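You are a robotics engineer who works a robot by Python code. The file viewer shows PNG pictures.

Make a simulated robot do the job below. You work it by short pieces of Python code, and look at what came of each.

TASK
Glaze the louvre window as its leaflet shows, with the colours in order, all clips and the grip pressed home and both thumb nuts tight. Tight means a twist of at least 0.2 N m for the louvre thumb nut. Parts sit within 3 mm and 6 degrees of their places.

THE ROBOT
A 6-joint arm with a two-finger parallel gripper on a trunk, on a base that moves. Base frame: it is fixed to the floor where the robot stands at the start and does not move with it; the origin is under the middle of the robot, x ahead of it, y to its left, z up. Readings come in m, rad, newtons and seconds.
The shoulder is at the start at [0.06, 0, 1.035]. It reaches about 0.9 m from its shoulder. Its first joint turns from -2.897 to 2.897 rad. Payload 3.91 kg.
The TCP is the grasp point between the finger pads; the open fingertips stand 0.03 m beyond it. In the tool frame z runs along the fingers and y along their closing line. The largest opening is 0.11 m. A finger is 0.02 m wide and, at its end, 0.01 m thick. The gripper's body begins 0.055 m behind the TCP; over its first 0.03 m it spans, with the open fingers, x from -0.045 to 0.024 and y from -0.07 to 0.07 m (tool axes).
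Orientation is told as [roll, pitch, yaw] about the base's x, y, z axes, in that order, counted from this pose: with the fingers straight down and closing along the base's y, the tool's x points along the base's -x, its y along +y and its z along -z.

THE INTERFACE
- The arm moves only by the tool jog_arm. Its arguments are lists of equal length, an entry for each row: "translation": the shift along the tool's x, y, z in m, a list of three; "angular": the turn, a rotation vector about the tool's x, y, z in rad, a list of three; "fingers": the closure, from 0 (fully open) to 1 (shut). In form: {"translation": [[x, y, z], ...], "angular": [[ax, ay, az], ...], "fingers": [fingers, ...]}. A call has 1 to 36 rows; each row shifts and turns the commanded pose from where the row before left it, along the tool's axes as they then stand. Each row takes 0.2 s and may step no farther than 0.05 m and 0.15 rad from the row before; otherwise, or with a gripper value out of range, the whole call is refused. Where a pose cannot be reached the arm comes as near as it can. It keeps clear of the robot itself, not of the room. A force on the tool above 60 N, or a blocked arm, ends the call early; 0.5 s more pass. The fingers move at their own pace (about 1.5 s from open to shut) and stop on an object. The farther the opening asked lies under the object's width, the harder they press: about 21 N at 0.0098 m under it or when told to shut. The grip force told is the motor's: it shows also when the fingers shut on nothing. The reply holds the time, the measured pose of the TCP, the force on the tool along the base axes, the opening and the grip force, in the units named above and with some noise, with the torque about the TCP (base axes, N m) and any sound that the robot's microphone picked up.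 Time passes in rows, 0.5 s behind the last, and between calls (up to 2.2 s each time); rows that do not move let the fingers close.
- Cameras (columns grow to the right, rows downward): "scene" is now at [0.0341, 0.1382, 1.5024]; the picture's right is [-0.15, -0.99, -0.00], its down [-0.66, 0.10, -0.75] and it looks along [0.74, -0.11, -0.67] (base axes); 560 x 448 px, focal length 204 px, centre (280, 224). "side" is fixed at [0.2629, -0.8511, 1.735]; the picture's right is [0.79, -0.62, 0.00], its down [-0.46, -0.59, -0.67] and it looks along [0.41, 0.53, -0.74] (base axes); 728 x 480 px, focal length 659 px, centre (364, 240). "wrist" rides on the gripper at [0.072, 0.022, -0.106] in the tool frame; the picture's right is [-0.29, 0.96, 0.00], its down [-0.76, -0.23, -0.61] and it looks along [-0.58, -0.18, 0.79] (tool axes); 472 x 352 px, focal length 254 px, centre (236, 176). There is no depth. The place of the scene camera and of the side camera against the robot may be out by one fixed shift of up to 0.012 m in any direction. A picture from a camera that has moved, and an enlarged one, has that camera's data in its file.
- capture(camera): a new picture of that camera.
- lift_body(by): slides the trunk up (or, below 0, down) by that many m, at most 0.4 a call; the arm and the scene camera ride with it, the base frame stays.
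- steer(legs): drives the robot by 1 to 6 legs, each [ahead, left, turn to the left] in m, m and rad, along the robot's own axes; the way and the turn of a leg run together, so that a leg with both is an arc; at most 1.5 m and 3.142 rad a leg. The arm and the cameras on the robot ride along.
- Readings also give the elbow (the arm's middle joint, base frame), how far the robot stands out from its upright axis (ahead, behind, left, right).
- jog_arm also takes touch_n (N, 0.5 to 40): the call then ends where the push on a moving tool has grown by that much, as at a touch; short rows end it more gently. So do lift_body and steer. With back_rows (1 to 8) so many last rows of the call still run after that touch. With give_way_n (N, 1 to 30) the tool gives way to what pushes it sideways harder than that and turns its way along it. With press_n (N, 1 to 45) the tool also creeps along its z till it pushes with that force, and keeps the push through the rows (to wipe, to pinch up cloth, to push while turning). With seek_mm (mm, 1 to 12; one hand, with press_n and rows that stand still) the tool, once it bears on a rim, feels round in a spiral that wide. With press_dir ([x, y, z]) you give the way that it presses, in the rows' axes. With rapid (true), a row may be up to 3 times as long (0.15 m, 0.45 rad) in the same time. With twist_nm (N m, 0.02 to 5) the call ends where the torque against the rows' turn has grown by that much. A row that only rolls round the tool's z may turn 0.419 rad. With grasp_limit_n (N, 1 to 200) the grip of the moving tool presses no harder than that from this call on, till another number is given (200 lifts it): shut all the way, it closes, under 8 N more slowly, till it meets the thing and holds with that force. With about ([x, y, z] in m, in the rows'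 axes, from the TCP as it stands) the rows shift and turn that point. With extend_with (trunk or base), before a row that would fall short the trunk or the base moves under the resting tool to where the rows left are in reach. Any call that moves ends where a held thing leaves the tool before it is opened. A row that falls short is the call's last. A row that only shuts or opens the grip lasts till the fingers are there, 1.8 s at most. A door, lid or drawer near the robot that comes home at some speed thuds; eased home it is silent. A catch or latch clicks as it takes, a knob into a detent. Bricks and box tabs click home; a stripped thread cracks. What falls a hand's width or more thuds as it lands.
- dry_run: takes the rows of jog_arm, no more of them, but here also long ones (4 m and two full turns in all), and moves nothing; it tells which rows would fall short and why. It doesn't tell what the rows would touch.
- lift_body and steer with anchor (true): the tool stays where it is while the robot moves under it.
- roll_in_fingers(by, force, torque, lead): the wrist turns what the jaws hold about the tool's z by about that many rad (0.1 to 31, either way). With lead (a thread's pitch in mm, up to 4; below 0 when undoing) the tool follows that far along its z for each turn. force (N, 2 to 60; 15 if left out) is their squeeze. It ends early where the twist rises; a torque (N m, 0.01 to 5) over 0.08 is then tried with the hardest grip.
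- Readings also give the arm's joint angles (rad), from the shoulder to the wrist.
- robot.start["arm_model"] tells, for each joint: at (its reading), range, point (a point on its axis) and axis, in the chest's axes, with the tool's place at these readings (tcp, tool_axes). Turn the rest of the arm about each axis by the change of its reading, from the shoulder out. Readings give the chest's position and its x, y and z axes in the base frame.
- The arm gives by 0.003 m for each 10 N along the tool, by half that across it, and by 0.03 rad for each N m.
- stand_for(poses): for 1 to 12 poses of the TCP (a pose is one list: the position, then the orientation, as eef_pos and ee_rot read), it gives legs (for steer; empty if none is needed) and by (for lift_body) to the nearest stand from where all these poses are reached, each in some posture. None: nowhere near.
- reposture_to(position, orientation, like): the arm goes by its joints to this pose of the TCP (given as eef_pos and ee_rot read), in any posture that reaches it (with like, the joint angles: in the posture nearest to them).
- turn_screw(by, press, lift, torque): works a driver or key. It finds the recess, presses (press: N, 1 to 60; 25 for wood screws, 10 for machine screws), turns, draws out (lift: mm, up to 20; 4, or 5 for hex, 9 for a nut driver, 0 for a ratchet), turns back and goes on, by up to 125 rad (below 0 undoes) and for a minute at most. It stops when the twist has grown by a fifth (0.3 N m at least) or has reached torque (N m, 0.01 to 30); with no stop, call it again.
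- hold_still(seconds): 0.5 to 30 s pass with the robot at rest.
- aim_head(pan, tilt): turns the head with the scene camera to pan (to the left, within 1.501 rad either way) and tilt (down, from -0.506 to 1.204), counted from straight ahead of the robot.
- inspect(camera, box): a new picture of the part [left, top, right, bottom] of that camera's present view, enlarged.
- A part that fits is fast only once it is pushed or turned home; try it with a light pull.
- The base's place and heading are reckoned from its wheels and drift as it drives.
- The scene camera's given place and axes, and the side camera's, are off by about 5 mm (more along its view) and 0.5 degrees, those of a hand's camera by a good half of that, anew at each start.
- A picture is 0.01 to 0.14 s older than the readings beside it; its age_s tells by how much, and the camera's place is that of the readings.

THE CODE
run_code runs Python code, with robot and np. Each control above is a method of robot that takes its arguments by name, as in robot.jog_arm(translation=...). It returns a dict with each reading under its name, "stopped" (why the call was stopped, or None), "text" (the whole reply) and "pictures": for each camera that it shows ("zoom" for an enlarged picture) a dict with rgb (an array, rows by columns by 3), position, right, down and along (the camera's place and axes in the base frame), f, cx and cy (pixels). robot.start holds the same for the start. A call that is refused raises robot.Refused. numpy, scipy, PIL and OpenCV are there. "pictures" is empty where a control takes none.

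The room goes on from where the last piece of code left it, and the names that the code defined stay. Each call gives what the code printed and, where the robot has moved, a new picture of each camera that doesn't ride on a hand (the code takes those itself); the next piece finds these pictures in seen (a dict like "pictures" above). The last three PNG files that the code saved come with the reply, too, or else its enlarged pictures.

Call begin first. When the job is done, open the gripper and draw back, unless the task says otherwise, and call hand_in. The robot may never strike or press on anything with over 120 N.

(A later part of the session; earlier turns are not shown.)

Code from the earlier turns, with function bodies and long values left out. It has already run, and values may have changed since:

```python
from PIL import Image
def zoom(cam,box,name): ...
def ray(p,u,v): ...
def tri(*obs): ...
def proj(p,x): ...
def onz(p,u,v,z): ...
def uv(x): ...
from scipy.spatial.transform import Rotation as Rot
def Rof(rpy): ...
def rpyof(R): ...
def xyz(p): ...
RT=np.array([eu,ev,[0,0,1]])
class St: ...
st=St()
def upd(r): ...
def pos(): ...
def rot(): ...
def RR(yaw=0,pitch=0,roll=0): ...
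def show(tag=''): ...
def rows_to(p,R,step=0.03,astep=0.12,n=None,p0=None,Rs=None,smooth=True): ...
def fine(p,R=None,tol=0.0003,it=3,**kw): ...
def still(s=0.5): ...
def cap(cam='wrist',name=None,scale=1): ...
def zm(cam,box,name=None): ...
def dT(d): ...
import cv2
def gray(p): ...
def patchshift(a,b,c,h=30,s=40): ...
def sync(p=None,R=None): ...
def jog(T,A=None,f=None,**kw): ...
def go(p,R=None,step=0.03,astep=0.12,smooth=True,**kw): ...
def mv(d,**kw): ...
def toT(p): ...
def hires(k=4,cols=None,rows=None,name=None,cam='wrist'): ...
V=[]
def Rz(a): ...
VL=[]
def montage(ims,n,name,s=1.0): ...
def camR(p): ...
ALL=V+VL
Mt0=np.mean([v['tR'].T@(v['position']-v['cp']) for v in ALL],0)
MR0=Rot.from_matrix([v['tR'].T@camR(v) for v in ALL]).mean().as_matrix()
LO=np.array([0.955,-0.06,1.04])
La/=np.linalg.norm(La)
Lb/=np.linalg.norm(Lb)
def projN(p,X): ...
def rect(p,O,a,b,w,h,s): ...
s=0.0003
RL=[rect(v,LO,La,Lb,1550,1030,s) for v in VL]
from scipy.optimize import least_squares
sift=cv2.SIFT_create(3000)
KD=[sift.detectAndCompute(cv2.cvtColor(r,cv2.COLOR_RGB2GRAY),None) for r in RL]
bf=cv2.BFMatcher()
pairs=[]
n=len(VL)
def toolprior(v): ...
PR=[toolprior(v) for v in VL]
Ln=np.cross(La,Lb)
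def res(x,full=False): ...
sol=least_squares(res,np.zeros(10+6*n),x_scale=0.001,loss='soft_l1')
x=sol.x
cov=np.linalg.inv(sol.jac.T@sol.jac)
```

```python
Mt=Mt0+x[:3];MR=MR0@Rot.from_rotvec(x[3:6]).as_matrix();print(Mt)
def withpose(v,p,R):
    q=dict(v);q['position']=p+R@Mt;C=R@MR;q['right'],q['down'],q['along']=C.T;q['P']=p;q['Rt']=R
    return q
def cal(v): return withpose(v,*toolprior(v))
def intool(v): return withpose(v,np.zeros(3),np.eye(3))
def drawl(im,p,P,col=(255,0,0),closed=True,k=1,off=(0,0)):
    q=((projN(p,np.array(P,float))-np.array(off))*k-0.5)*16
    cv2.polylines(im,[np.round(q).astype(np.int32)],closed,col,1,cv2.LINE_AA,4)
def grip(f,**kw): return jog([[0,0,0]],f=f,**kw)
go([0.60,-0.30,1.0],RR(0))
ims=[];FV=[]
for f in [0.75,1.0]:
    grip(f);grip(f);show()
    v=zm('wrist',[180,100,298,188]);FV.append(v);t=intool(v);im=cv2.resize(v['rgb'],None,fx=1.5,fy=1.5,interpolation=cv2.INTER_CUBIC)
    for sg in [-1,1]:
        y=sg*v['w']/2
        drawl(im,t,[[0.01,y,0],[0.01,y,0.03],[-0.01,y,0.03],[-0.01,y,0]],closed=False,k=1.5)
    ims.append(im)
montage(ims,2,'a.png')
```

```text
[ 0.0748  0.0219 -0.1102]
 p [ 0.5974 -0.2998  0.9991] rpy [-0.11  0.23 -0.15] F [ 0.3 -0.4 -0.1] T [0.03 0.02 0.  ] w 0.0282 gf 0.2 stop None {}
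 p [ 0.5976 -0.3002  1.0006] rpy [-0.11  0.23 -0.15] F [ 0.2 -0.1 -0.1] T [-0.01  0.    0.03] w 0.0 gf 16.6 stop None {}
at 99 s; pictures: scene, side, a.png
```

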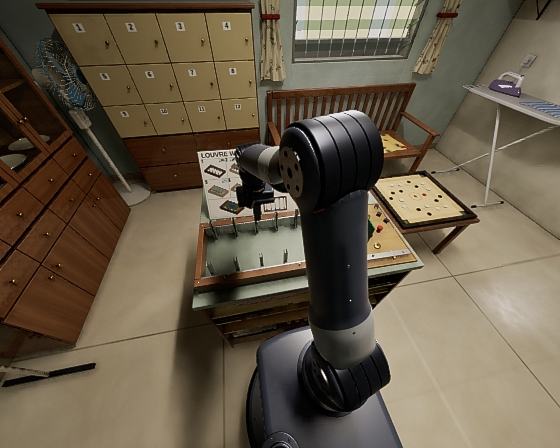

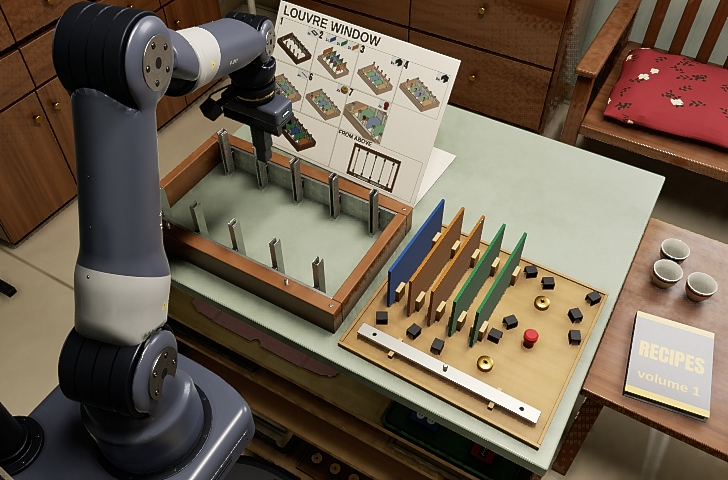

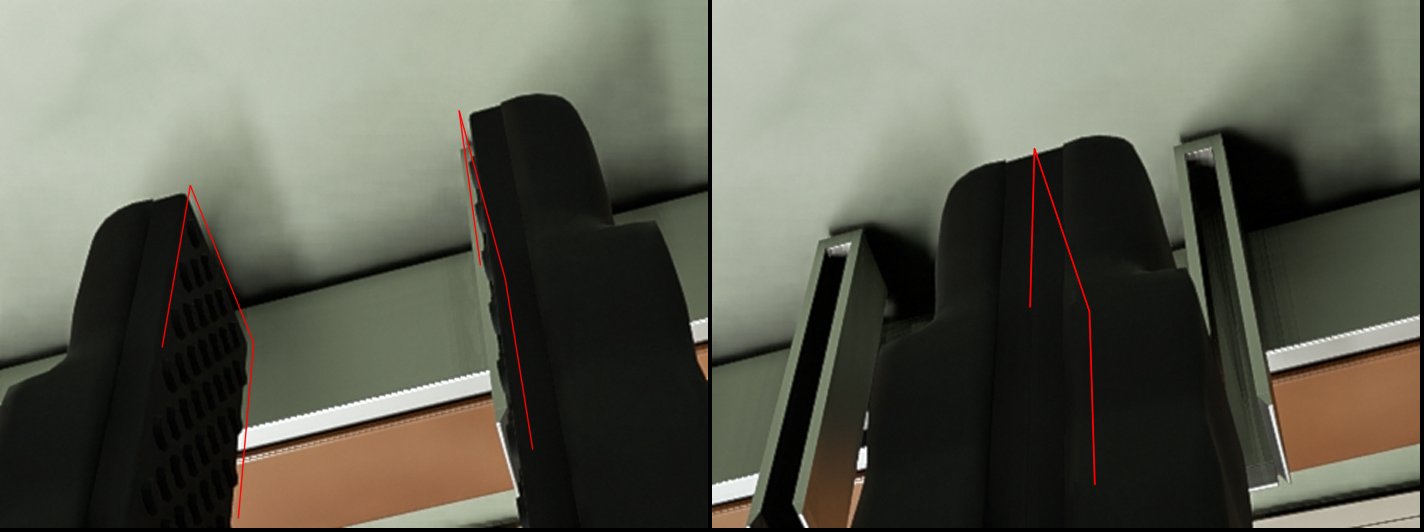

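```python
def look(X,k=6,cam='wrist'):
    # zoomed picture centred on world point X
    W,H={'wrist':(472,352),'side':(728,480),'scene':(560,448)}[cam]
    if cam=='wrist': b=withpose(dict(f=254.4,cx=236,cy=176),st.p,st.R)
    else: b=CAMS[cam]
    c=proj(b,X);w,h=W/k,H/k
    l=min(max(c[0]-w/2,0),W-w);t=min(max(c[1]-h/2,0),H-h)
    v=zm(cam,[l,t,l+w,t+h])
    return cal(v) if cam=='wrist' else v
def ortho(v,c,size=0.03,px=300,grid=0.005,label=None,polys=(),gain=1.0,gamma=1.0):
    s=size/px;O=np.array([c[0]+size/2,c[1]+size/2,c[2]])
    im=rect(v,O,np.array([0,-1.,0]),np.array([-1.,0,0]),px,px,s)
    if gain!=1 or gamma!=1: im=np.clip((im/255.)**gamma*gain*255,0,255).astype(np.uint8)
    ov=im.copy()
    if grid:
        n=int(size/2/grid)
        for k in range(-n,n+1):
            q=int(round(px/2+k*grid/s-0.5));col=(255,255,0) if k==0 else (0,255,255)
            cv2.line(ov,(q,0),(q,px),col,1);cv2.line(ov,(0,q),(px,q),col,1)
        im=cv2.addWeighted(im,0.7,ov,0.3,0)
    for P in polys:
        P=np.array(P);q=(np.c_[(O[1]-P[:,1])/s,(O[0]-P[:,0])/s]-0.5)*16
        cv2.polylines(im,[np.round(q).astype(np.int32)],True,(255,0,0),1,cv2.LINE_AA,4)
    if label: cv2.putText(im,label,(3,13),cv2.FONT_HERSHEY_SIMPLEX,0.45,(255,0,255),1,cv2.LINE_AA)
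    return im
grip(0)
HN=lambda k:np.array([0.508,-0.1085-0.088*k,0.887]);HF=lambda k:np.array([0.699,-0.1085-0.088*k,0.887])
HV={}
for k in [0,2,4]:
    go([0.49,HN(k)[1],0.96],RR(0));HV['n',k,0]=look(HN(k))
    go([0.66,HN(k)[1],0.96],RR(0));HV['f',k,0]=look(HF(k))
for k in [4,2]:
    go([0.66,HN(k)[1],0.96],RR(-90));HV['f',k,1]=look(HF(k))
    go([0.49,HN(k)[1],0.96],RR(-90));HV['n',k,1]=look(HN(k))
go([0.6,-0.3,1.0],RR(0))
montage([ortho(v,(HN if key[0]=='n' else HF)(key[1]),label=str(key)) for key,v in sorted(HV.items())],5,'a.png')
```

```text
at 132 s; pictures: scene, side, a.png
```

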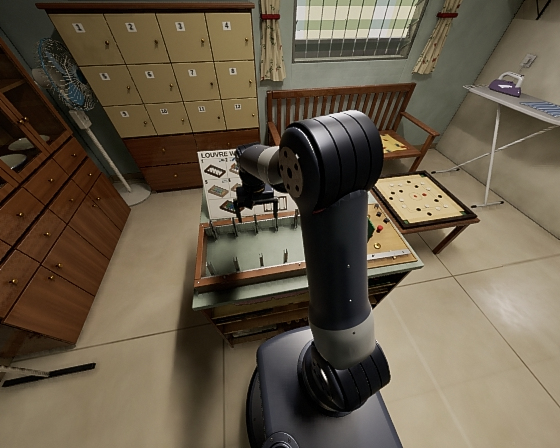

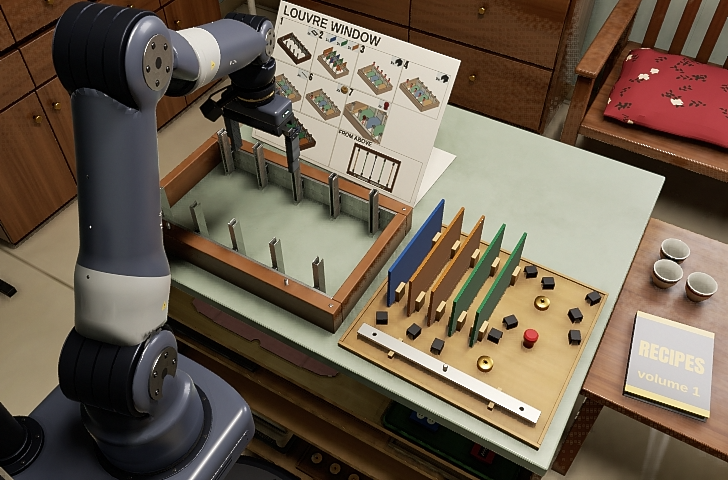

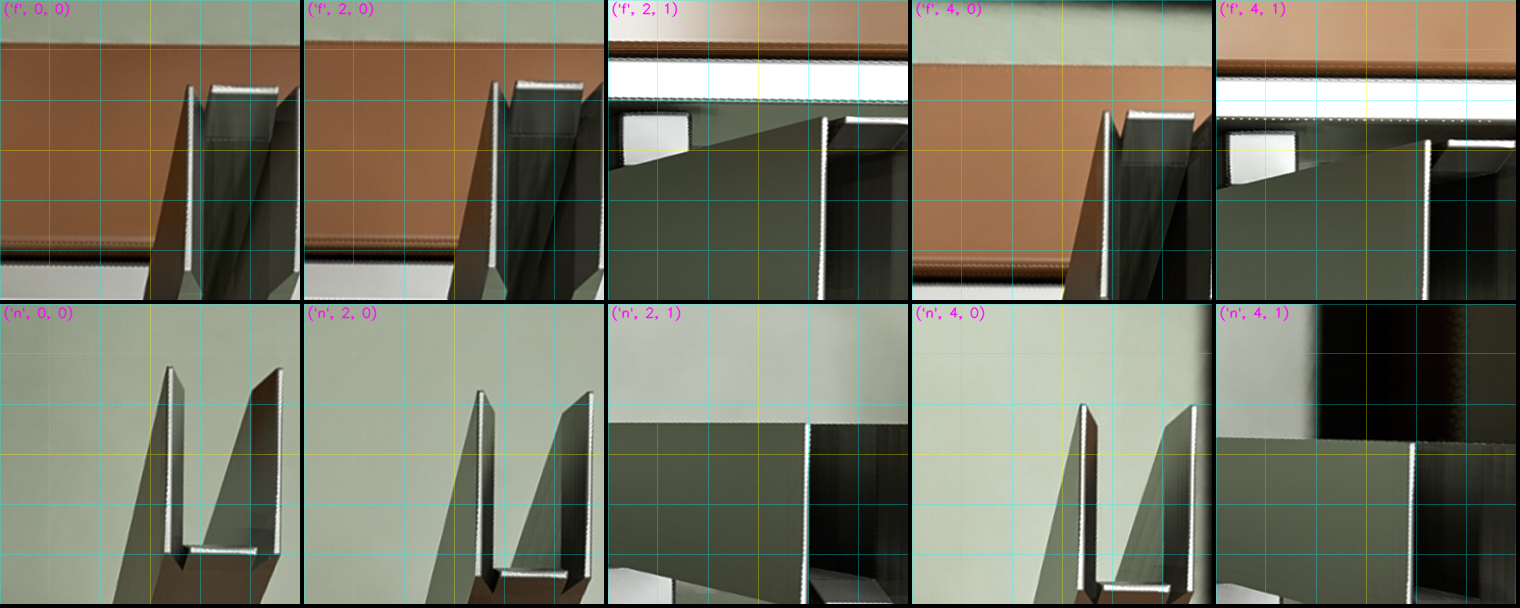

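```python
def o2pix(v,c,col,row,size=0.03,px=300):
    s=size/px
    X=np.array([c[0]+size/2-row*s,c[1]+size/2-col*s,c[2]])
    return (v,*proj(v,X))
print(tri(o2pix(HV['f',2,0],HF(2),495.5-304,82),o2pix(HV['f',2,1],HF(2),825-608,117)))
print(tri(o2pix(HV['f',4,0],HF(4),1107-912,112),o2pix(HV['f',4,1],HF(4),1428-1216,140)))
print(tri(o2pix(HV['n',2,0],HN(2),481-304,391-304),o2pix(HV['n',2,1],HN(2),808-608,423-304)))
print(tri(o2pix(HV['n',4,0],HN(4),1083.5-912,404-304),o2pix(HV['n',4,1],HN(4),1412.5-1216,443-304)))
HN=lambda k:np.array([0.5035-0.001*k,-0.1150-0.0882*k,0.894]);HF=lambda k:np.array([0.692-0.001*k,-0.1172-0.0882*k,0.894])
montage([ortho(v,(HN if key[0]=='n' else HF)(key[1]),label=str(key)) for key,v in sorted(HV.items())],5,'a.png')
```

```text
(array([ 0.7014, -0.2879,  0.8939]), [0.00023010872826668047, 0.00023010872826677566])
(array([ 0.6994, -0.4643,  0.8924]), [7.637888889287514e-05, 7.637888889283214e-05])
(array([ 0.511 , -0.2865,  0.8933]), [0.00020700754628556628, 0.00020700754628550375])
(array([ 0.5091, -0.4618,  0.8944]), [0.00014105599464757804, 0.00014105599464754695])
at 132 s; pictures: a.png
```

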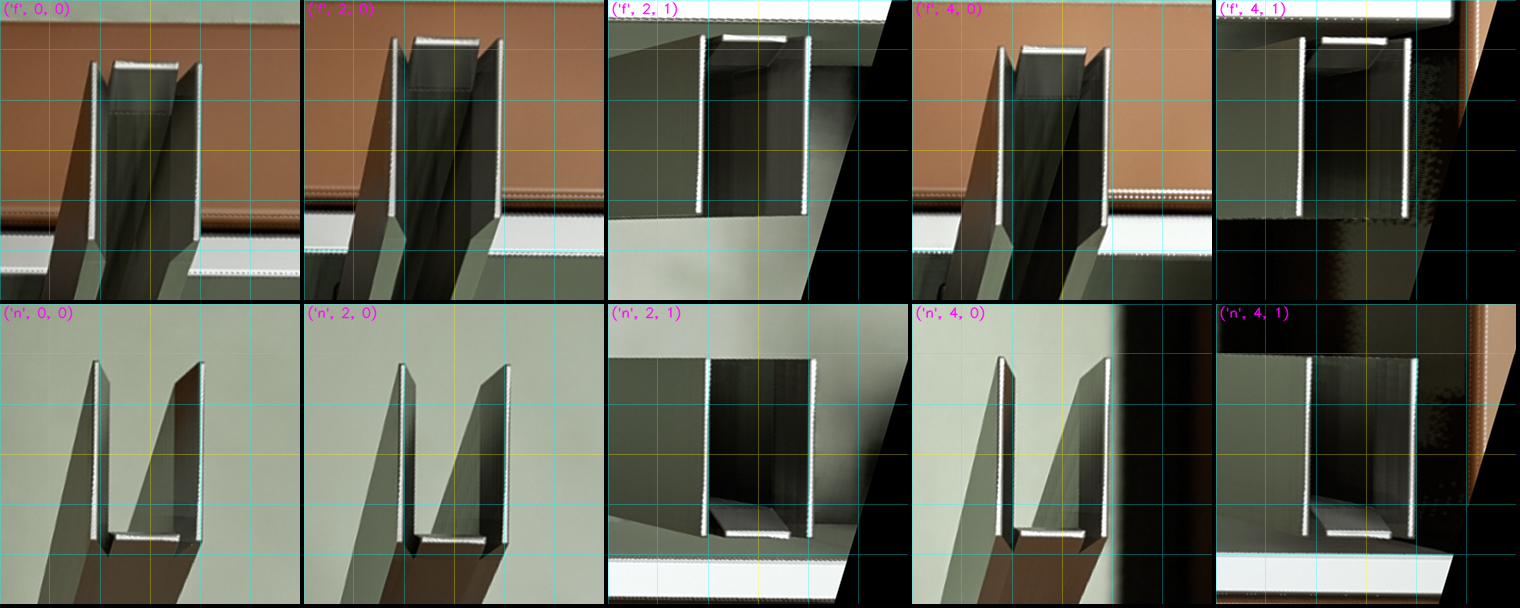

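```python
FY=np.radians(-0.58);fu=np.array([np.cos(FY),np.sin(FY),0]);fv=np.array([-np.sin(FY),np.cos(FY),0])
FC=np.array([0.5968,-0.2922,0.8935])
def HM(k): return FC+fv*0.088*(2-k)
def HN(k): return HM(k)-fu*0.095
def HF(k): return HM(k)+fu*0.095
SN=lambda k:np.array([0.5425-0.0009*k,-0.583-0.0402*k,0.887]);SF=lambda k:np.array([0.7435-0.0009*k,-0.589-0.0402*k,0.887])
SV={}
go([0.53,-0.67,0.99],RR(0))
for k in range(5): SV['n',k]=look(SN(k))
go([0.57,-0.67,0.99],RR(0))
for k in range(5): SV['n2',k]=look(SN(k))
go([0.72,-0.67,0.99],RR(0))
for k in range(5): SV['f',k]=look(SF(k))
show()
montage([ortho(v,(SN if key[0][0]=='n' else SF)(key[1]),label=str(key),px=240,size=0.024) for key,v in sorted(SV.items())],5,'a.png')
```

```text
p [ 0.7188 -0.6708  0.9893] rpy [ 0.06 -0.    0.13] F [-0.4  0.6 -0.4] T [0.01 0.03 0.  ] w 0.1096 gf 0.1 stop None {}
at 139 s; pictures: scene, side, a.png
```

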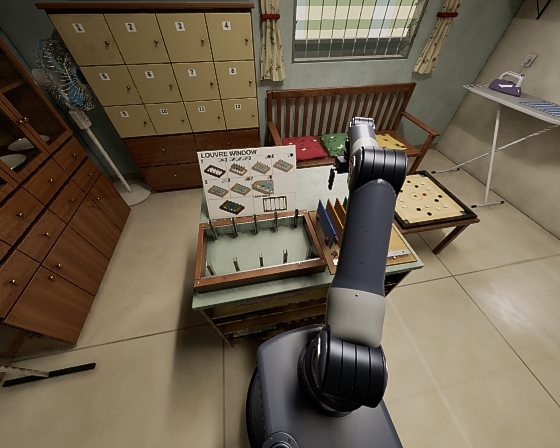

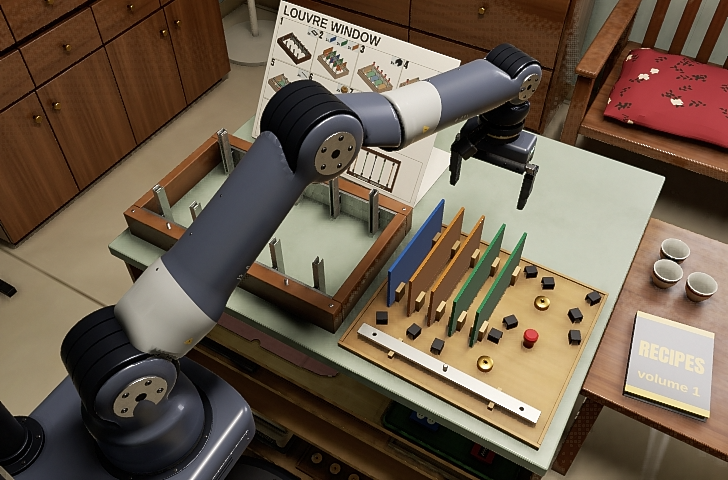

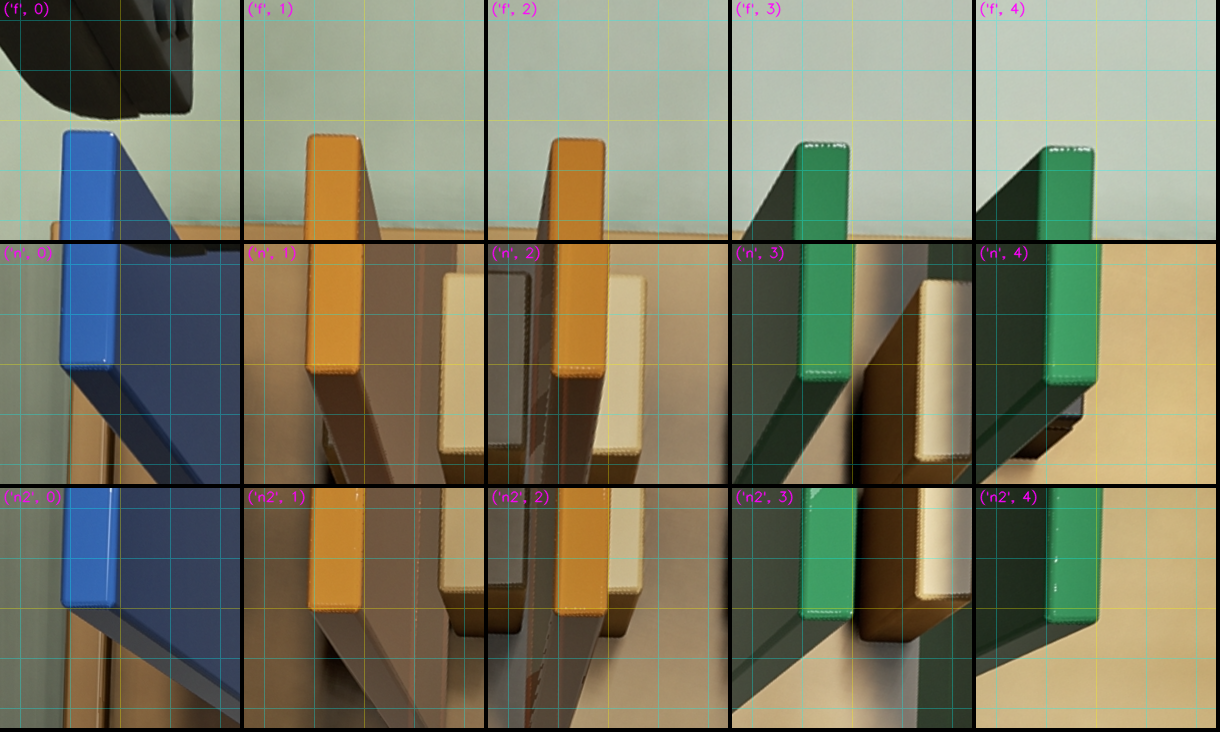

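```python
def SC(k): return np.array([0.6424-0.0013*k,-0.5828-0.04037*k,0.886])
SYAW=-1.75
def fw(w): return float(np.clip(1-(w-0.0007)/0.11,0,1))
def slat_approach(k):
    c=SC(k)
    go([st.p[0],st.p[1],max(st.p[2],0.96)])
    grip(fw(0.022))
    go(c+[0,0,0.08],RR(SYAW))
    sync()
    go(c+[0,0,0.04],step=0.02)
    go(c+[0,0,0.0],step=0.01,touch_n=4);show('at slat')
slat_approach(1)
v=cal(zm('wrist',[160,0,396,176]));im=v['rgb'].copy()
c=SC(1);a=np.array([np.cos(np.radians(SYAW)),np.sin(np.radians(SYAW)),0]);b=np.cross([0,0,1],a)
drawl(im,v,[c+a*0.1+b*0.0025,c-a*0.1+b*0.0025,c-a*0.1-b*0.0025,c+a*0.1-b*0.0025])
Image.fromarray(im).save('a.png')
w=cap('wrist','b.png')
```

```text
at slat p [ 0.6408 -0.6225  0.8859] rpy [-0.   -0.17 -1.53] F [ 0.  -0.2 -0.2] T [-0.01  0.   -0.01] w 0.0213 gf 0.1 stop None {}
at 147 s; pictures: scene, side, a.png, b.png
```

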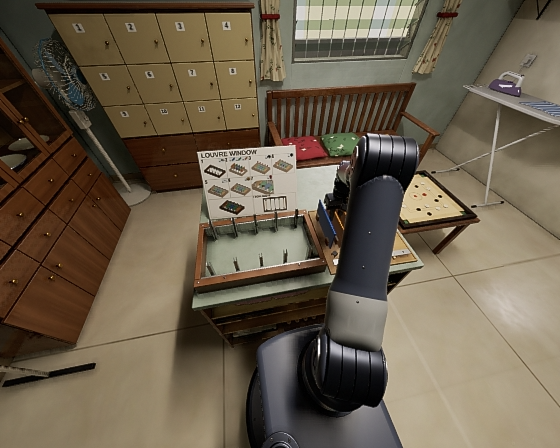

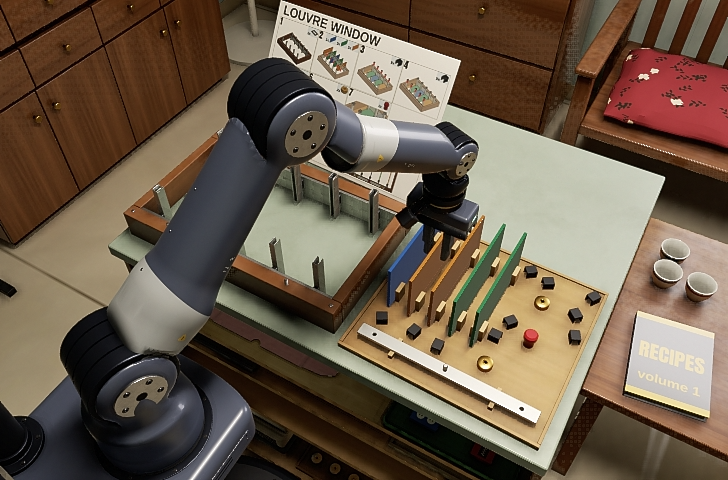

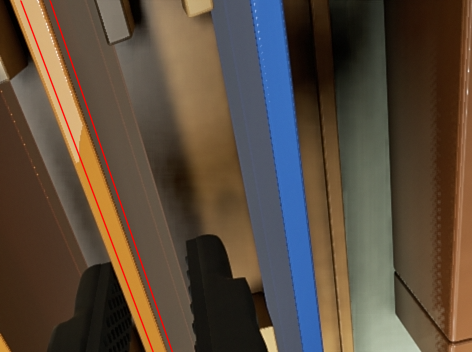

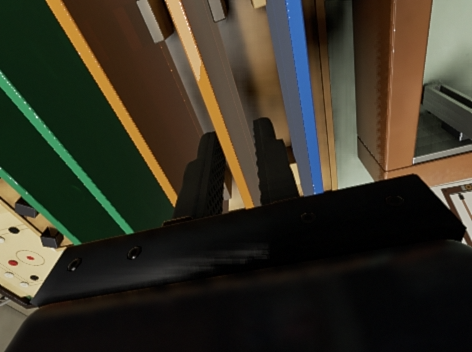

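```python
grip(1.0);still(0.6);show('gripped')
go(st.p+[0,0,0.04],step=0.008);still(0.6);show('up')
go(st.p+[0,0,0.10],step=0.02);still(0.6);show('up')
v=zm('wrist',[160,0,396,176]);t=intool(v);im=v['rgb'].copy()
drawl(im,t,[[0.1,0.0025,0],[-0.1,0.0025,0],[-0.1,-0.0025,0],[0.1,-0.0025,0]])
drawl(im,t,[[0.1,0.0025,0.1],[-0.1,0.0025,0.1]])
Image.fromarray(im).save('a.png')
```

```text
gripped p [ 0.6408 -0.6229  0.8854] rpy [-0.29  0.   -1.7 ] F [ 0.  -2.   0.3] T [-0.1  -0.   -0.06] w 0.0055 gf 20.1 stop None {}
up p [ 0.6421 -0.6224  0.926 ] rpy [-0.11  0.   -1.7 ] F [ 0.2  0.  -2.7] T [-0.    0.02  0.01] w 0.0055 gf 21.0 stop None {}
up p [ 0.6406 -0.6238  1.0259] rpy [-0.11  0.   -1.7 ] F [-0.2 -0.1 -2.4] T [-0.02  0.03  0.02] w 0.0055 gf 20.8 stop None {}
at 153 s; pictures: scene, side, a.png
```

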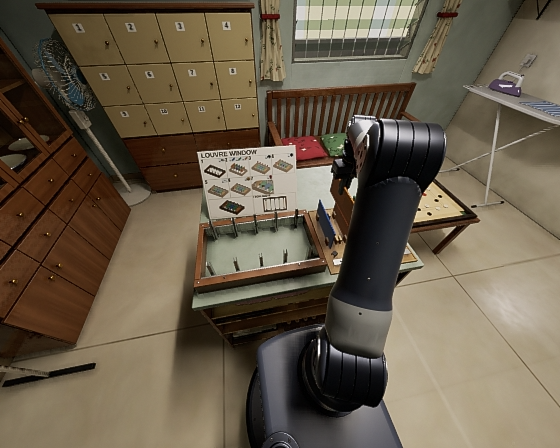

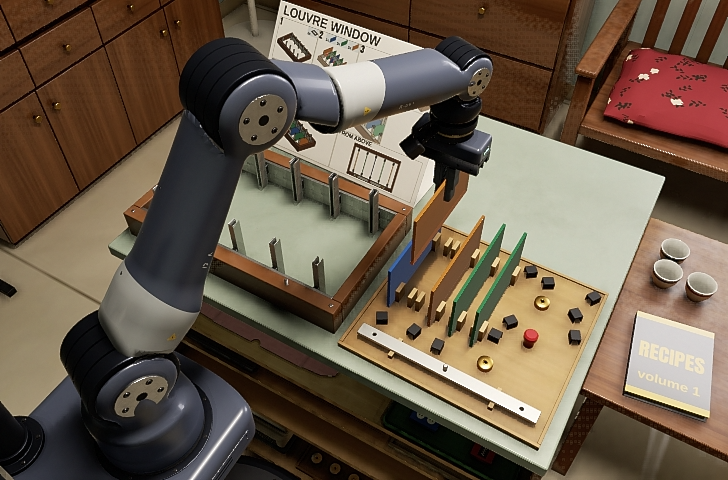

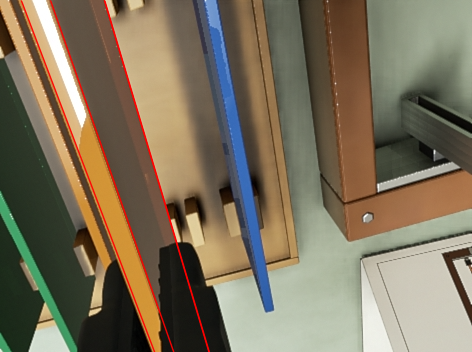

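```python
CAMS={'side':cap('side'),'scene':cap('scene')}
FYD=np.degrees(FY)
def slat_over(k):
    go(np.r_[HM(k)[:2],1.025],RR(FYD),step=0.025)
    go(np.r_[HM(k)[:2],0.999],step=0.01);show('over')
def slat_check(k,name='a.png'):
    off=np.array([0.006,0.008,-0.007])
    ims=[look(HN(k)+off,12,'side')['rgb'],look(HF(k)+off,12,'side')['rgb'],look(HN(k)+off,12,'scene')['rgb'],look(HF(k)+off,12,'scene')['rgb']]
    ims=[i[i.shape[0]//2-200:i.shape[0]//2+200,i.shape[1]//2-170:i.shape[1]//2+170] for i in ims]
    montage(ims,4,name)
slat_over(4);slat_check(4)
```

```text
over p [ 0.5938 -0.4671  0.9981] rpy [ 0.11 -0.17 -0.73] F [-0.  -0.1 -3.1] T [0.01 0.02 0.  ] w 0.0055 gf 20.9 stop None {}
at 157 s; pictures: scene, side, a.png
```

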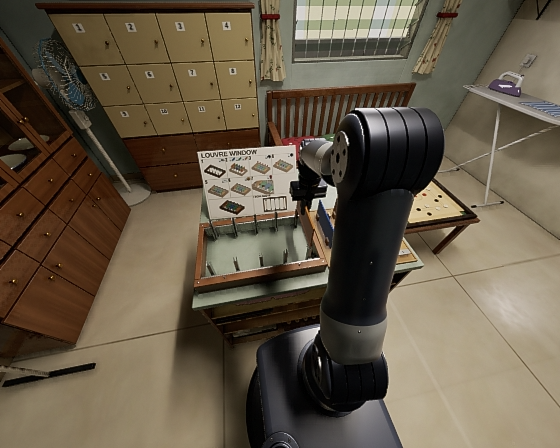

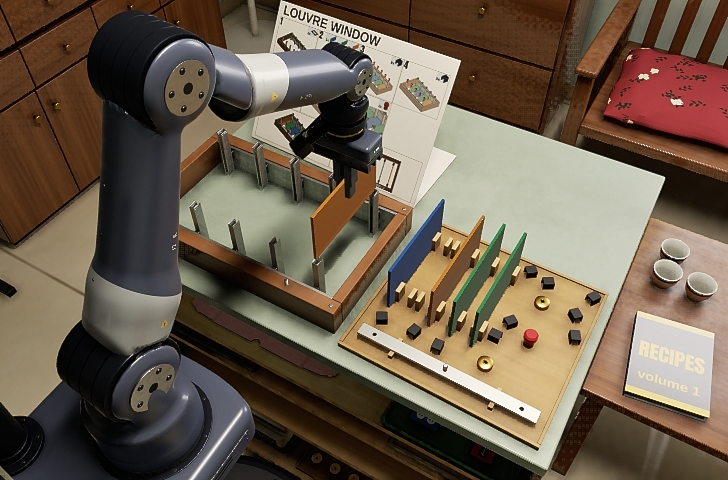

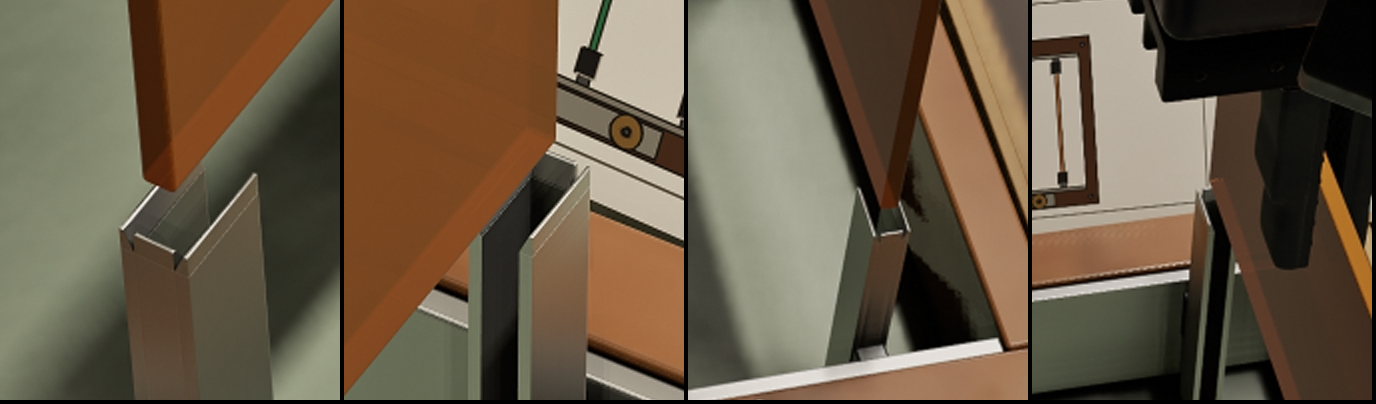

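```python
go(np.r_[st.p[:2],0.980],step=0.002,smooth=False,touch_n=4);still(0.5);show('in')
slat_check(4)
```

```text
in p [ 0.5951 -0.4692  0.9795] rpy [ 0.06  0.06 -0.67] F [-0.2  0.1 -2.8] T [0.02 0.01 0.  ] w 0.0055 gf 21.3 stop None {}
at 160 s; pictures: scene, side, a.png
```

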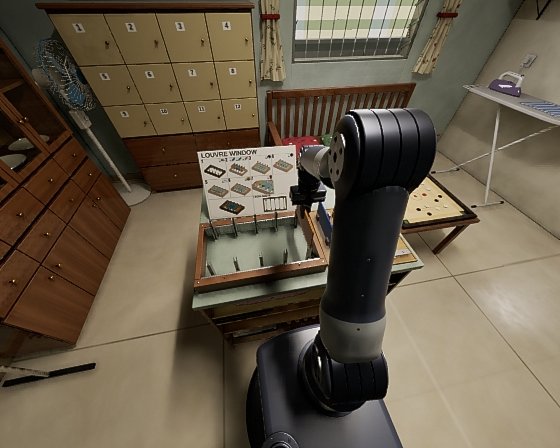

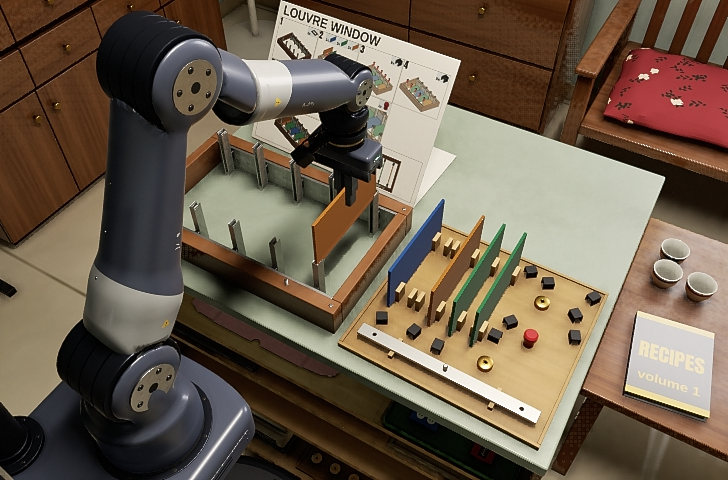

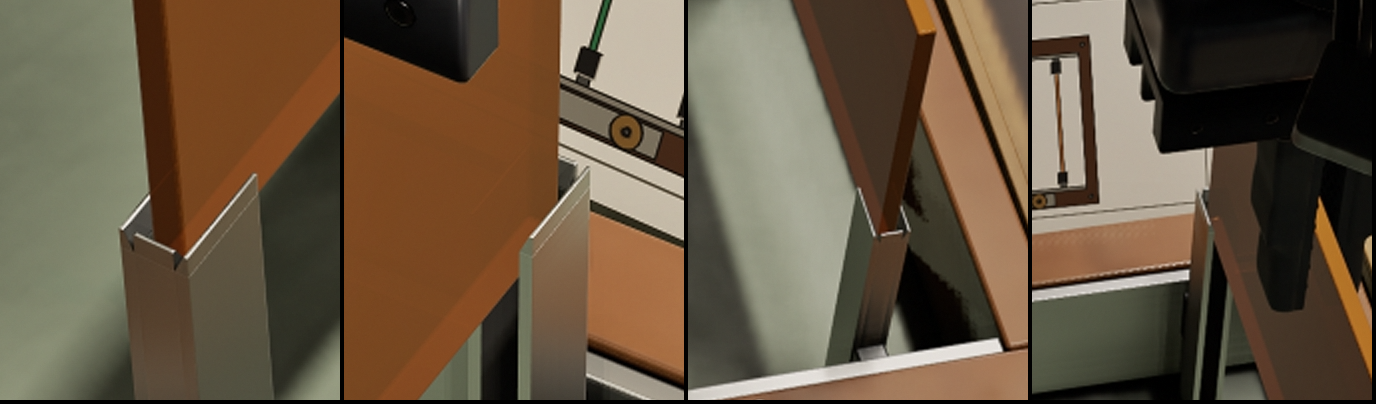

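```python
go(np.r_[st.p[:2],0.90],step=0.005,smooth=False,touch_n=5);still(0.5);show('deep')
if abs(st.p[2]-0.90)<1e-6:
    go(np.r_[st.p[:2],0.880],step=0.001,smooth=False,touch_n=4);still(0.5);show('floor')
```

```text
deep p [ 0.5956 -0.4688  0.9011] rpy [-0.06  0.   -0.67] F [-0.4 -0.3 -2.2] T [0.   0.   0.01] w 0.0055 gf 20.4 stop None {}
STOPPED stopped in row 16: the force on the tool changed by as much as was asked; the commanded pose now lies on the row's line, as far along as the tool got
floor p [ 0.5947 -0.4685  0.8875] rpy [-0.   -0.11 -0.61] F [-0.2 -0.2 -1.5] T [-0.02 -0.06  0.02] w 0.0055 gf 20.9 stop None {}
at 168 s; pictures: scene, side
```

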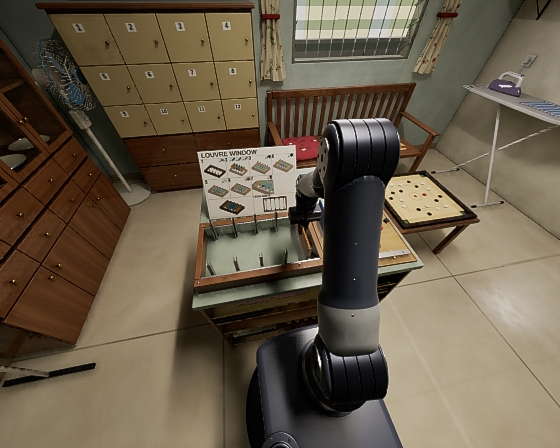

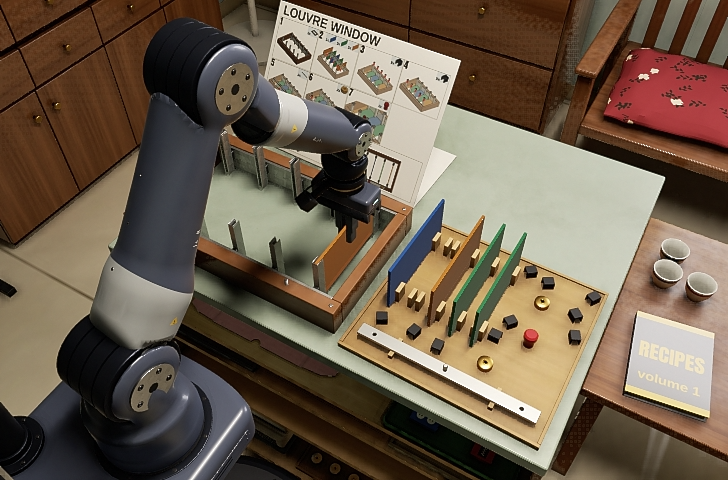

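```python
def line(d,step=0.002,**kw):
    # straight move with stop handling; keeps lateral command
    d=np.array(d,float);p0=st.p.copy();R0_=st.R.copy()
    n=int(min(36,max(1,np.ceil(np.linalg.norm(d)/step))))
    r=jog([R0_.T@d/n]*n,**kw)
    if r['stopped']:
        e=d/np.linalg.norm(d);st.p=p0+e*((pos()-p0)@e);st.R=R0_
    return r
def slat_release():
    grip(fw(0.022));still(0.5);show('open')
    go(np.r_[st.p[:2],0.96],step=0.02)
def slat_take(k):
    slat_approach(k)
    assert not st.r['stopped']
    grip(1.0);still(0.5);show('gripped')
    go(st.p+[0,0,0.04],step=0.008);go(st.p+[0,0,0.10],step=0.02);still(0.5);show('up')
    assert st.r['grip_width']>0.004
slat_release()
slat_take(3)
slat_over(3);slat_check(3)
```

```text
open p [ 0.5963 -0.4693  0.8874] rpy [-0.   -0.11 -0.61] F [-0.1  0.5 -0. ] T [ 0.    0.01 -0.04] w 0.0213 gf 0.0 stop None {}
at slat p [ 0.639  -0.7039  0.8877] rpy [ 0.    0.17 -1.53] F [-0.1 -0.5 -0.5] T [-0.    0.04  0.  ] w 0.0213 gf 0.1 stop None {}
gripped p [ 0.6388 -0.704   0.8879] rpy [ 0.    0.17 -1.53] F [-0.2  0.1  0. ] T [-0.02  0.04  0.  ] w 0.0054 gf 20.5 stop None {}
up p [ 0.6386 -0.7034  1.0267] rpy [ 0.    0.17 -1.53] F [ 0.2 -0.2 -2.9] T [ 0.04 -0.02  0.01] w 0.0054 gf 21.2 stop None {}
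over p [ 0.5963 -0.381   0.9997] rpy [-0.    0.06 -0.73] F [ 0.2 -0.7 -3.3] T [0.   0.   0.03] w 0.0054 gf 20.9 stop None {}
at 190 s; pictures: scene, side, a.png
```

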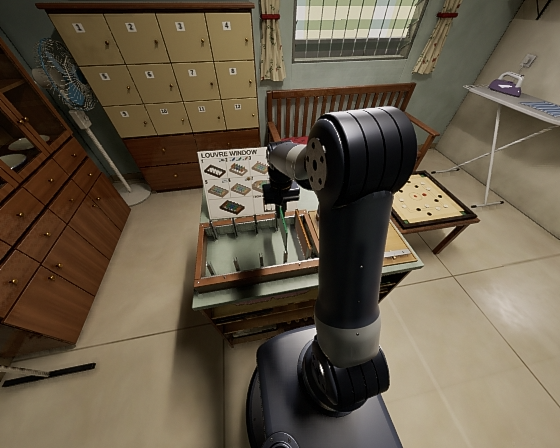

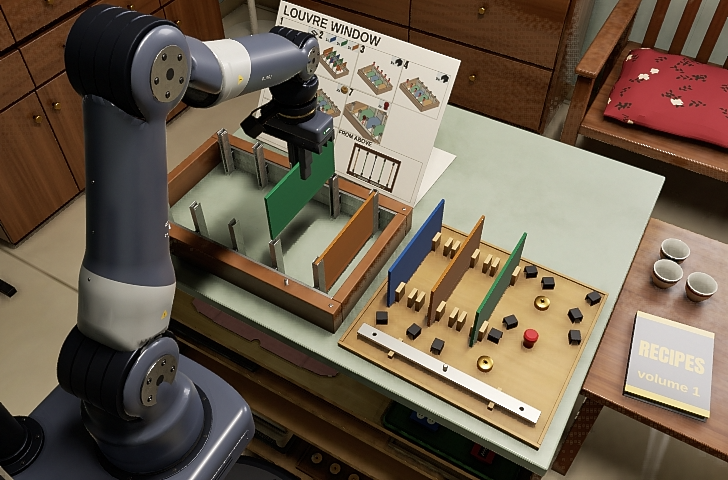

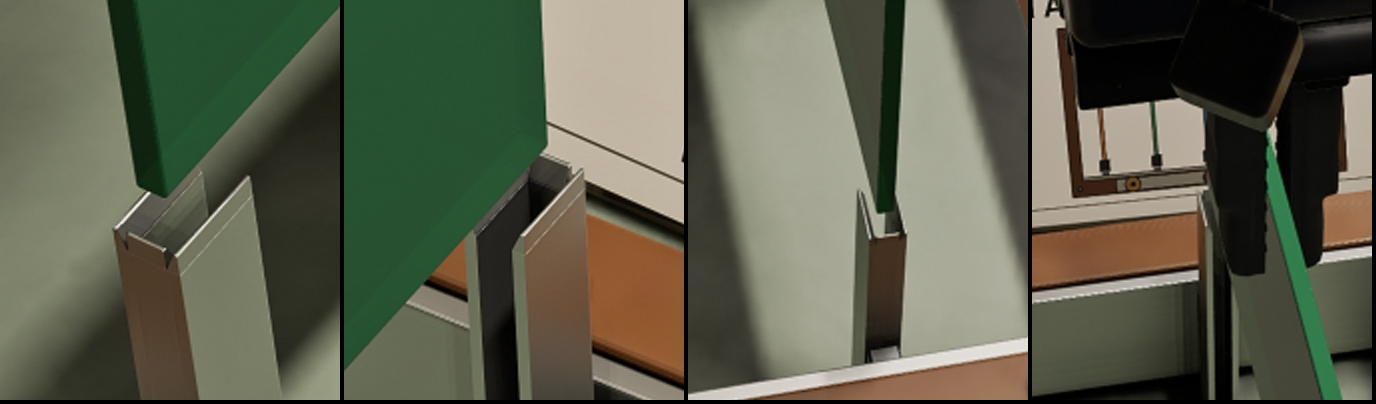

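```python
def slat_insert():
    r=line([0,0,0.980-st.p[2]],0.002,touch_n=4);still(0.5);show('in')
    assert not r['stopped']
    r=line([0,0,0.895-st.p[2]],0.005,touch_n=5);still(0.5);show('deep')
    assert not r['stopped']
    r=line([0,0,0.882-st.p[2]],0.001,touch_n=4);still(0.5);show('floor')
    assert r['stopped'] and st.p[2]<0.891
slat_insert();slat_release()
slat_take(0)
slat_over(2);slat_check(2)
```

```text
in p [ 0.596  -0.3795  0.9803] rpy [-0.    0.06 -0.73] F [ 0.  -0.  -2.7] T [-0.02  0.04  0.02] w 0.0054 gf 21.1 stop None {}
deep p [ 0.5969 -0.38    0.8952] rpy [ 0.06  0.23 -0.55] F [-0.1 -2.4 -3. ] T [-0.04 -0.   -0.02] w 0.0054 gf 21.1 stop None {}
Traceback (most recent call last):
  File "code30", line 9, in <module>
    slat_insert();slat_release()
    ~~~~~~~~~~~^^
  File "code30", line 6, in slat_insert
    assert not r['stopped']
           ^^^^^^^^^^^^^^^^
AssertionError
at 198 s; pictures: scene, side
```

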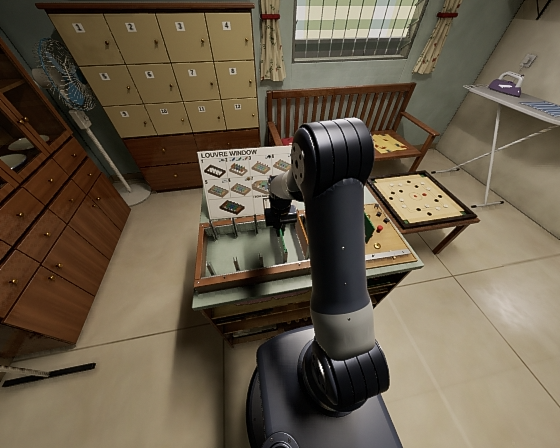

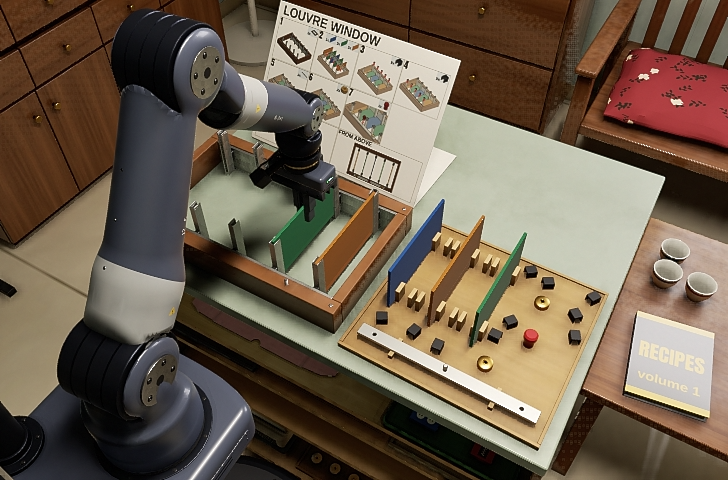

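```python
print(st.p,HM(3))
line([0,-0.0006,0]);still(0.6);show('eased')
r=line([0,0,0.882-st.p[2]],0.001,touch_n=4);print(r['stopped']);still(0.6);show('floor')
```

```text
[ 0.5959 -0.3802  0.8952] [ 0.5959 -0.3802  0.8935]
eased p [ 0.5969 -0.3798  0.896 ] rpy [ 0.06  0.   -0.61] F [-0.  -0.2 -3.1] T [-0.   -0.01  0.  ] w 0.0054 gf 21.2 stop None {}
stopped in row 10: the force on the tool changed by as much as was asked; the commanded pose now lies on the row's line, as far along as the tool got
floor p [ 0.5951 -0.3806  0.8879] rpy [ 0.06  0.   -0.61] F [-0.1 -0.1 -0.7] T [-0.01 -0.01  0.01] w 0.0053 gf 21.0 stop None {}
at 202 s; pictures: scene, side
```

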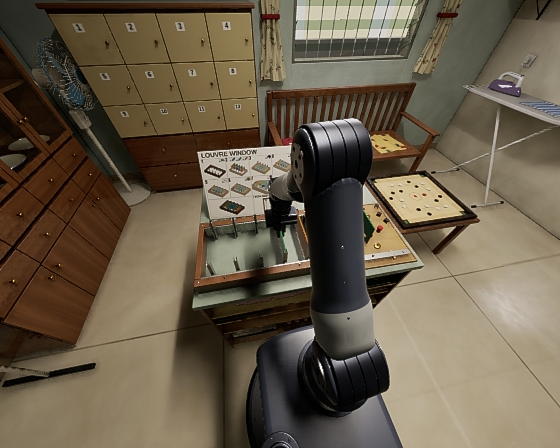

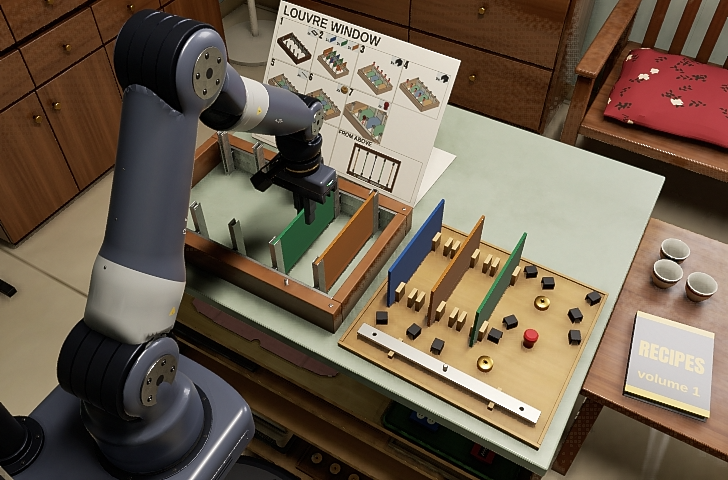

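```python
def Fm(): return RT@np.array(st.r.get('mean force',st.r['ft_force']))
def slat_insert():
    r=line([0,0,0.980-st.p[2]],0.002,touch_n=4);still(0.5);show('in')
    assert not r['stopped']
    for zt,stp in [(0.93,0.005),(0.897,0.004)]:
        for i in range(3):
            r=line([0,0,zt-st.p[2]],stp,touch_n=5);still(0.5);show('deep')
            F=Fm()
            assert F[2]<0,'jam'
            if np.abs(F[:2]).max()>1.2: line(np.r_[np.clip(F[:2]*0.00025,-0.0007,0.0007),0])
            if not r['stopped']: break
    r=line([0,0,0.882-st.p[2]],0.001,touch_n=4);still(0.5);show('floor')
    assert r['stopped'] and st.p[2]<0.891
slat_release()
slat_take(0)
slat_over(2);slat_check(2)
```

```text
open p [ 0.595  -0.3799  0.8883] rpy [ 0.06  0.11 -0.61] F [-0.3  0.2 -0.2] T [-0.02  0.05  0.  ] w 0.0213 gf 0.1 stop None {}
at slat p [ 0.6416 -0.5821  0.8866] rpy [-0.11 -0.06 -1.58] F [0.2 1.3 0.6] T [0.03 0.01 0.01] w 0.0213 gf 0.0 stop None {}
gripped p [ 0.642  -0.5837  0.8877] rpy [-0.11  0.06 -1.76] F [-0.  -0.1  0.4] T [-0.05  0.   -0.03] w 0.0053 gf 21.0 stop None {}
up p [ 0.6417 -0.5832  1.0265] rpy [-0.11  0.06 -1.58] F [ 0.  -0.2 -2.9] T [ 0.01 -0.02  0.  ] w 0.0053 gf 21.3 stop None {}
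over p [ 0.5964 -0.2916  0.9995] rpy [ 0.11  0.06 -0.73] F [ 0.4  0.1 -1.6] T [-0.01 -0.01  0.  ] w 0.0053 gf 21.6 stop None {}
at 221 s; pictures: scene, side, a.png
```

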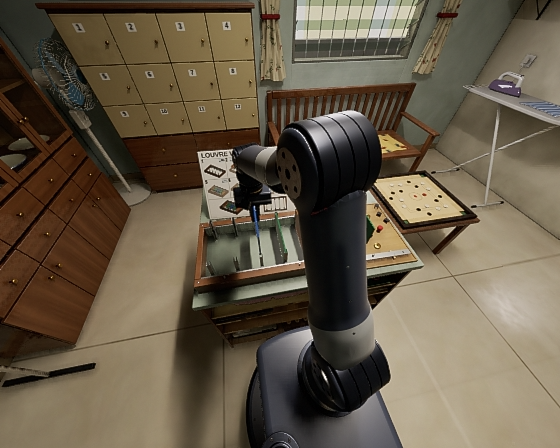

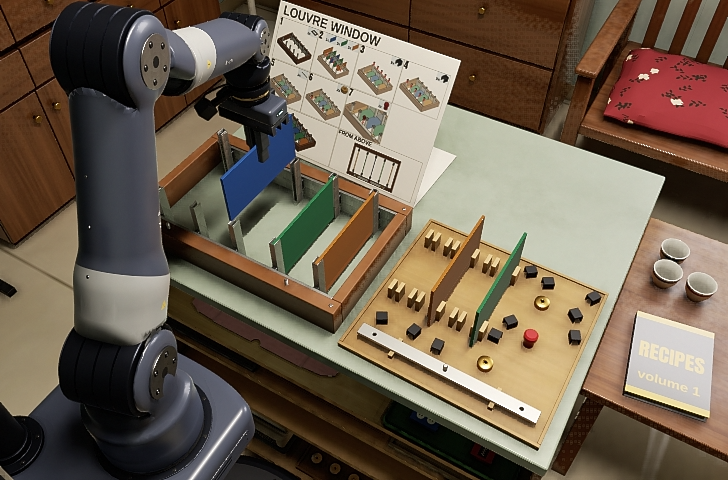

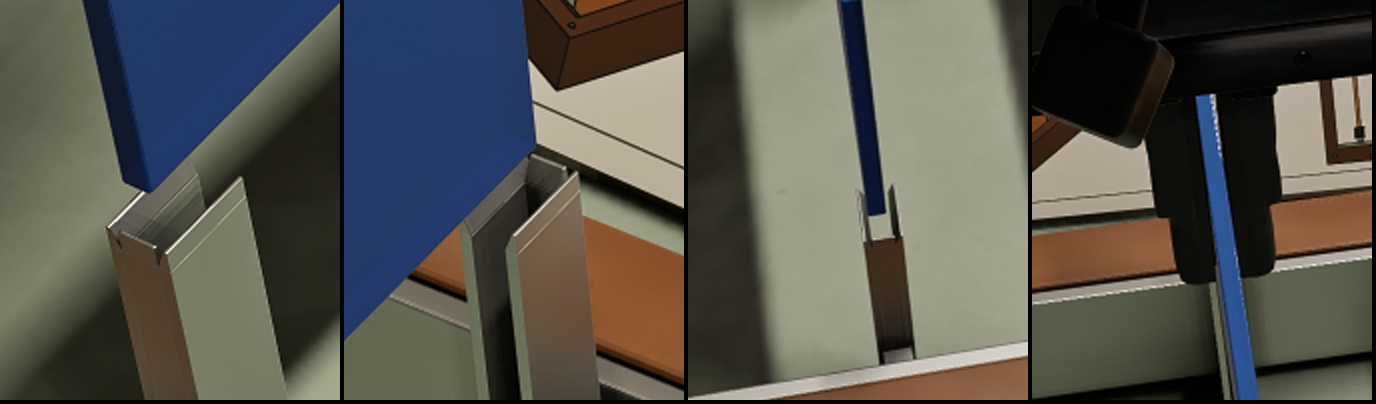

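```python
slat_insert();slat_release()
slat_take(4)
slat_over(1);slat_check(1)
```

```text
in p [ 0.5968 -0.2923  0.9802] rpy [ 0.11  0.06 -0.73] F [-0.4 -0.  -2.9] T [-0.03  0.    0.03] w 0.0053 gf 20.9 stop None {}
deep p [ 0.597  -0.2932  0.9295] rpy [ 0.11  0.06 -0.73] F [-0.1 -0.1 -2.7] T [0.02 0.   0.  ] w 0.0053 gf 21.4 stop None {}
deep p [ 0.596  -0.2927  0.8971] rpy [ 0.    0.17 -0.55] F [ 0.9 -2.  -2.1] T [0.01 0.01 0.05] w 0.0053 gf 21.5 stop None {}
floor p [ 0.596  -0.2925  0.8887] rpy [ 0.    0.   -0.67] F [ 0.4 -0.2 -2.6] T [-0.03  0.07  0.07] w 0.0053 gf 21.2 stop None {}
open p [ 0.5972 -0.293   0.8879] rpy [ 0.06  0.11 -0.55] F [-0.3 -0.1 -0. ] T [-0.01  0.01  0.  ] w 0.021 gf 0.1 stop None {}
at slat p [ 0.6381 -0.7443  0.8861] rpy [ 0.06  0.11 -1.64] F [-0.1  0.2  1.4] T [ 0.01 -0.03 -0.01] w 0.021 gf 0.0 stop None {}
gripped p [ 0.638  -0.7446  0.8863] rpy [ 0.06  0.   -1.76] F [-0.3 -0.1  0.5] T [-0.06 -0.22 -0.05] w 0.0051 gf 21.4 stop None {}
up p [ 0.6384 -0.7449  1.0261] rpy [-0.    0.06 -1.58] F [-0.1  0.  -3. ] T [-0.02  0.01  0.02] w 0.0051 gf 20.7 stop None {}
over p [ 0.5975 -0.2048  0.9999] rpy [ 0.06 -0.06 -0.73] F [-0.   0.4 -2.6] T [-0.02 -0.01  0.  ] w 0.0051 gf 21.1 stop None {}
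at 258 s; pictures: scene, side, a.png
```

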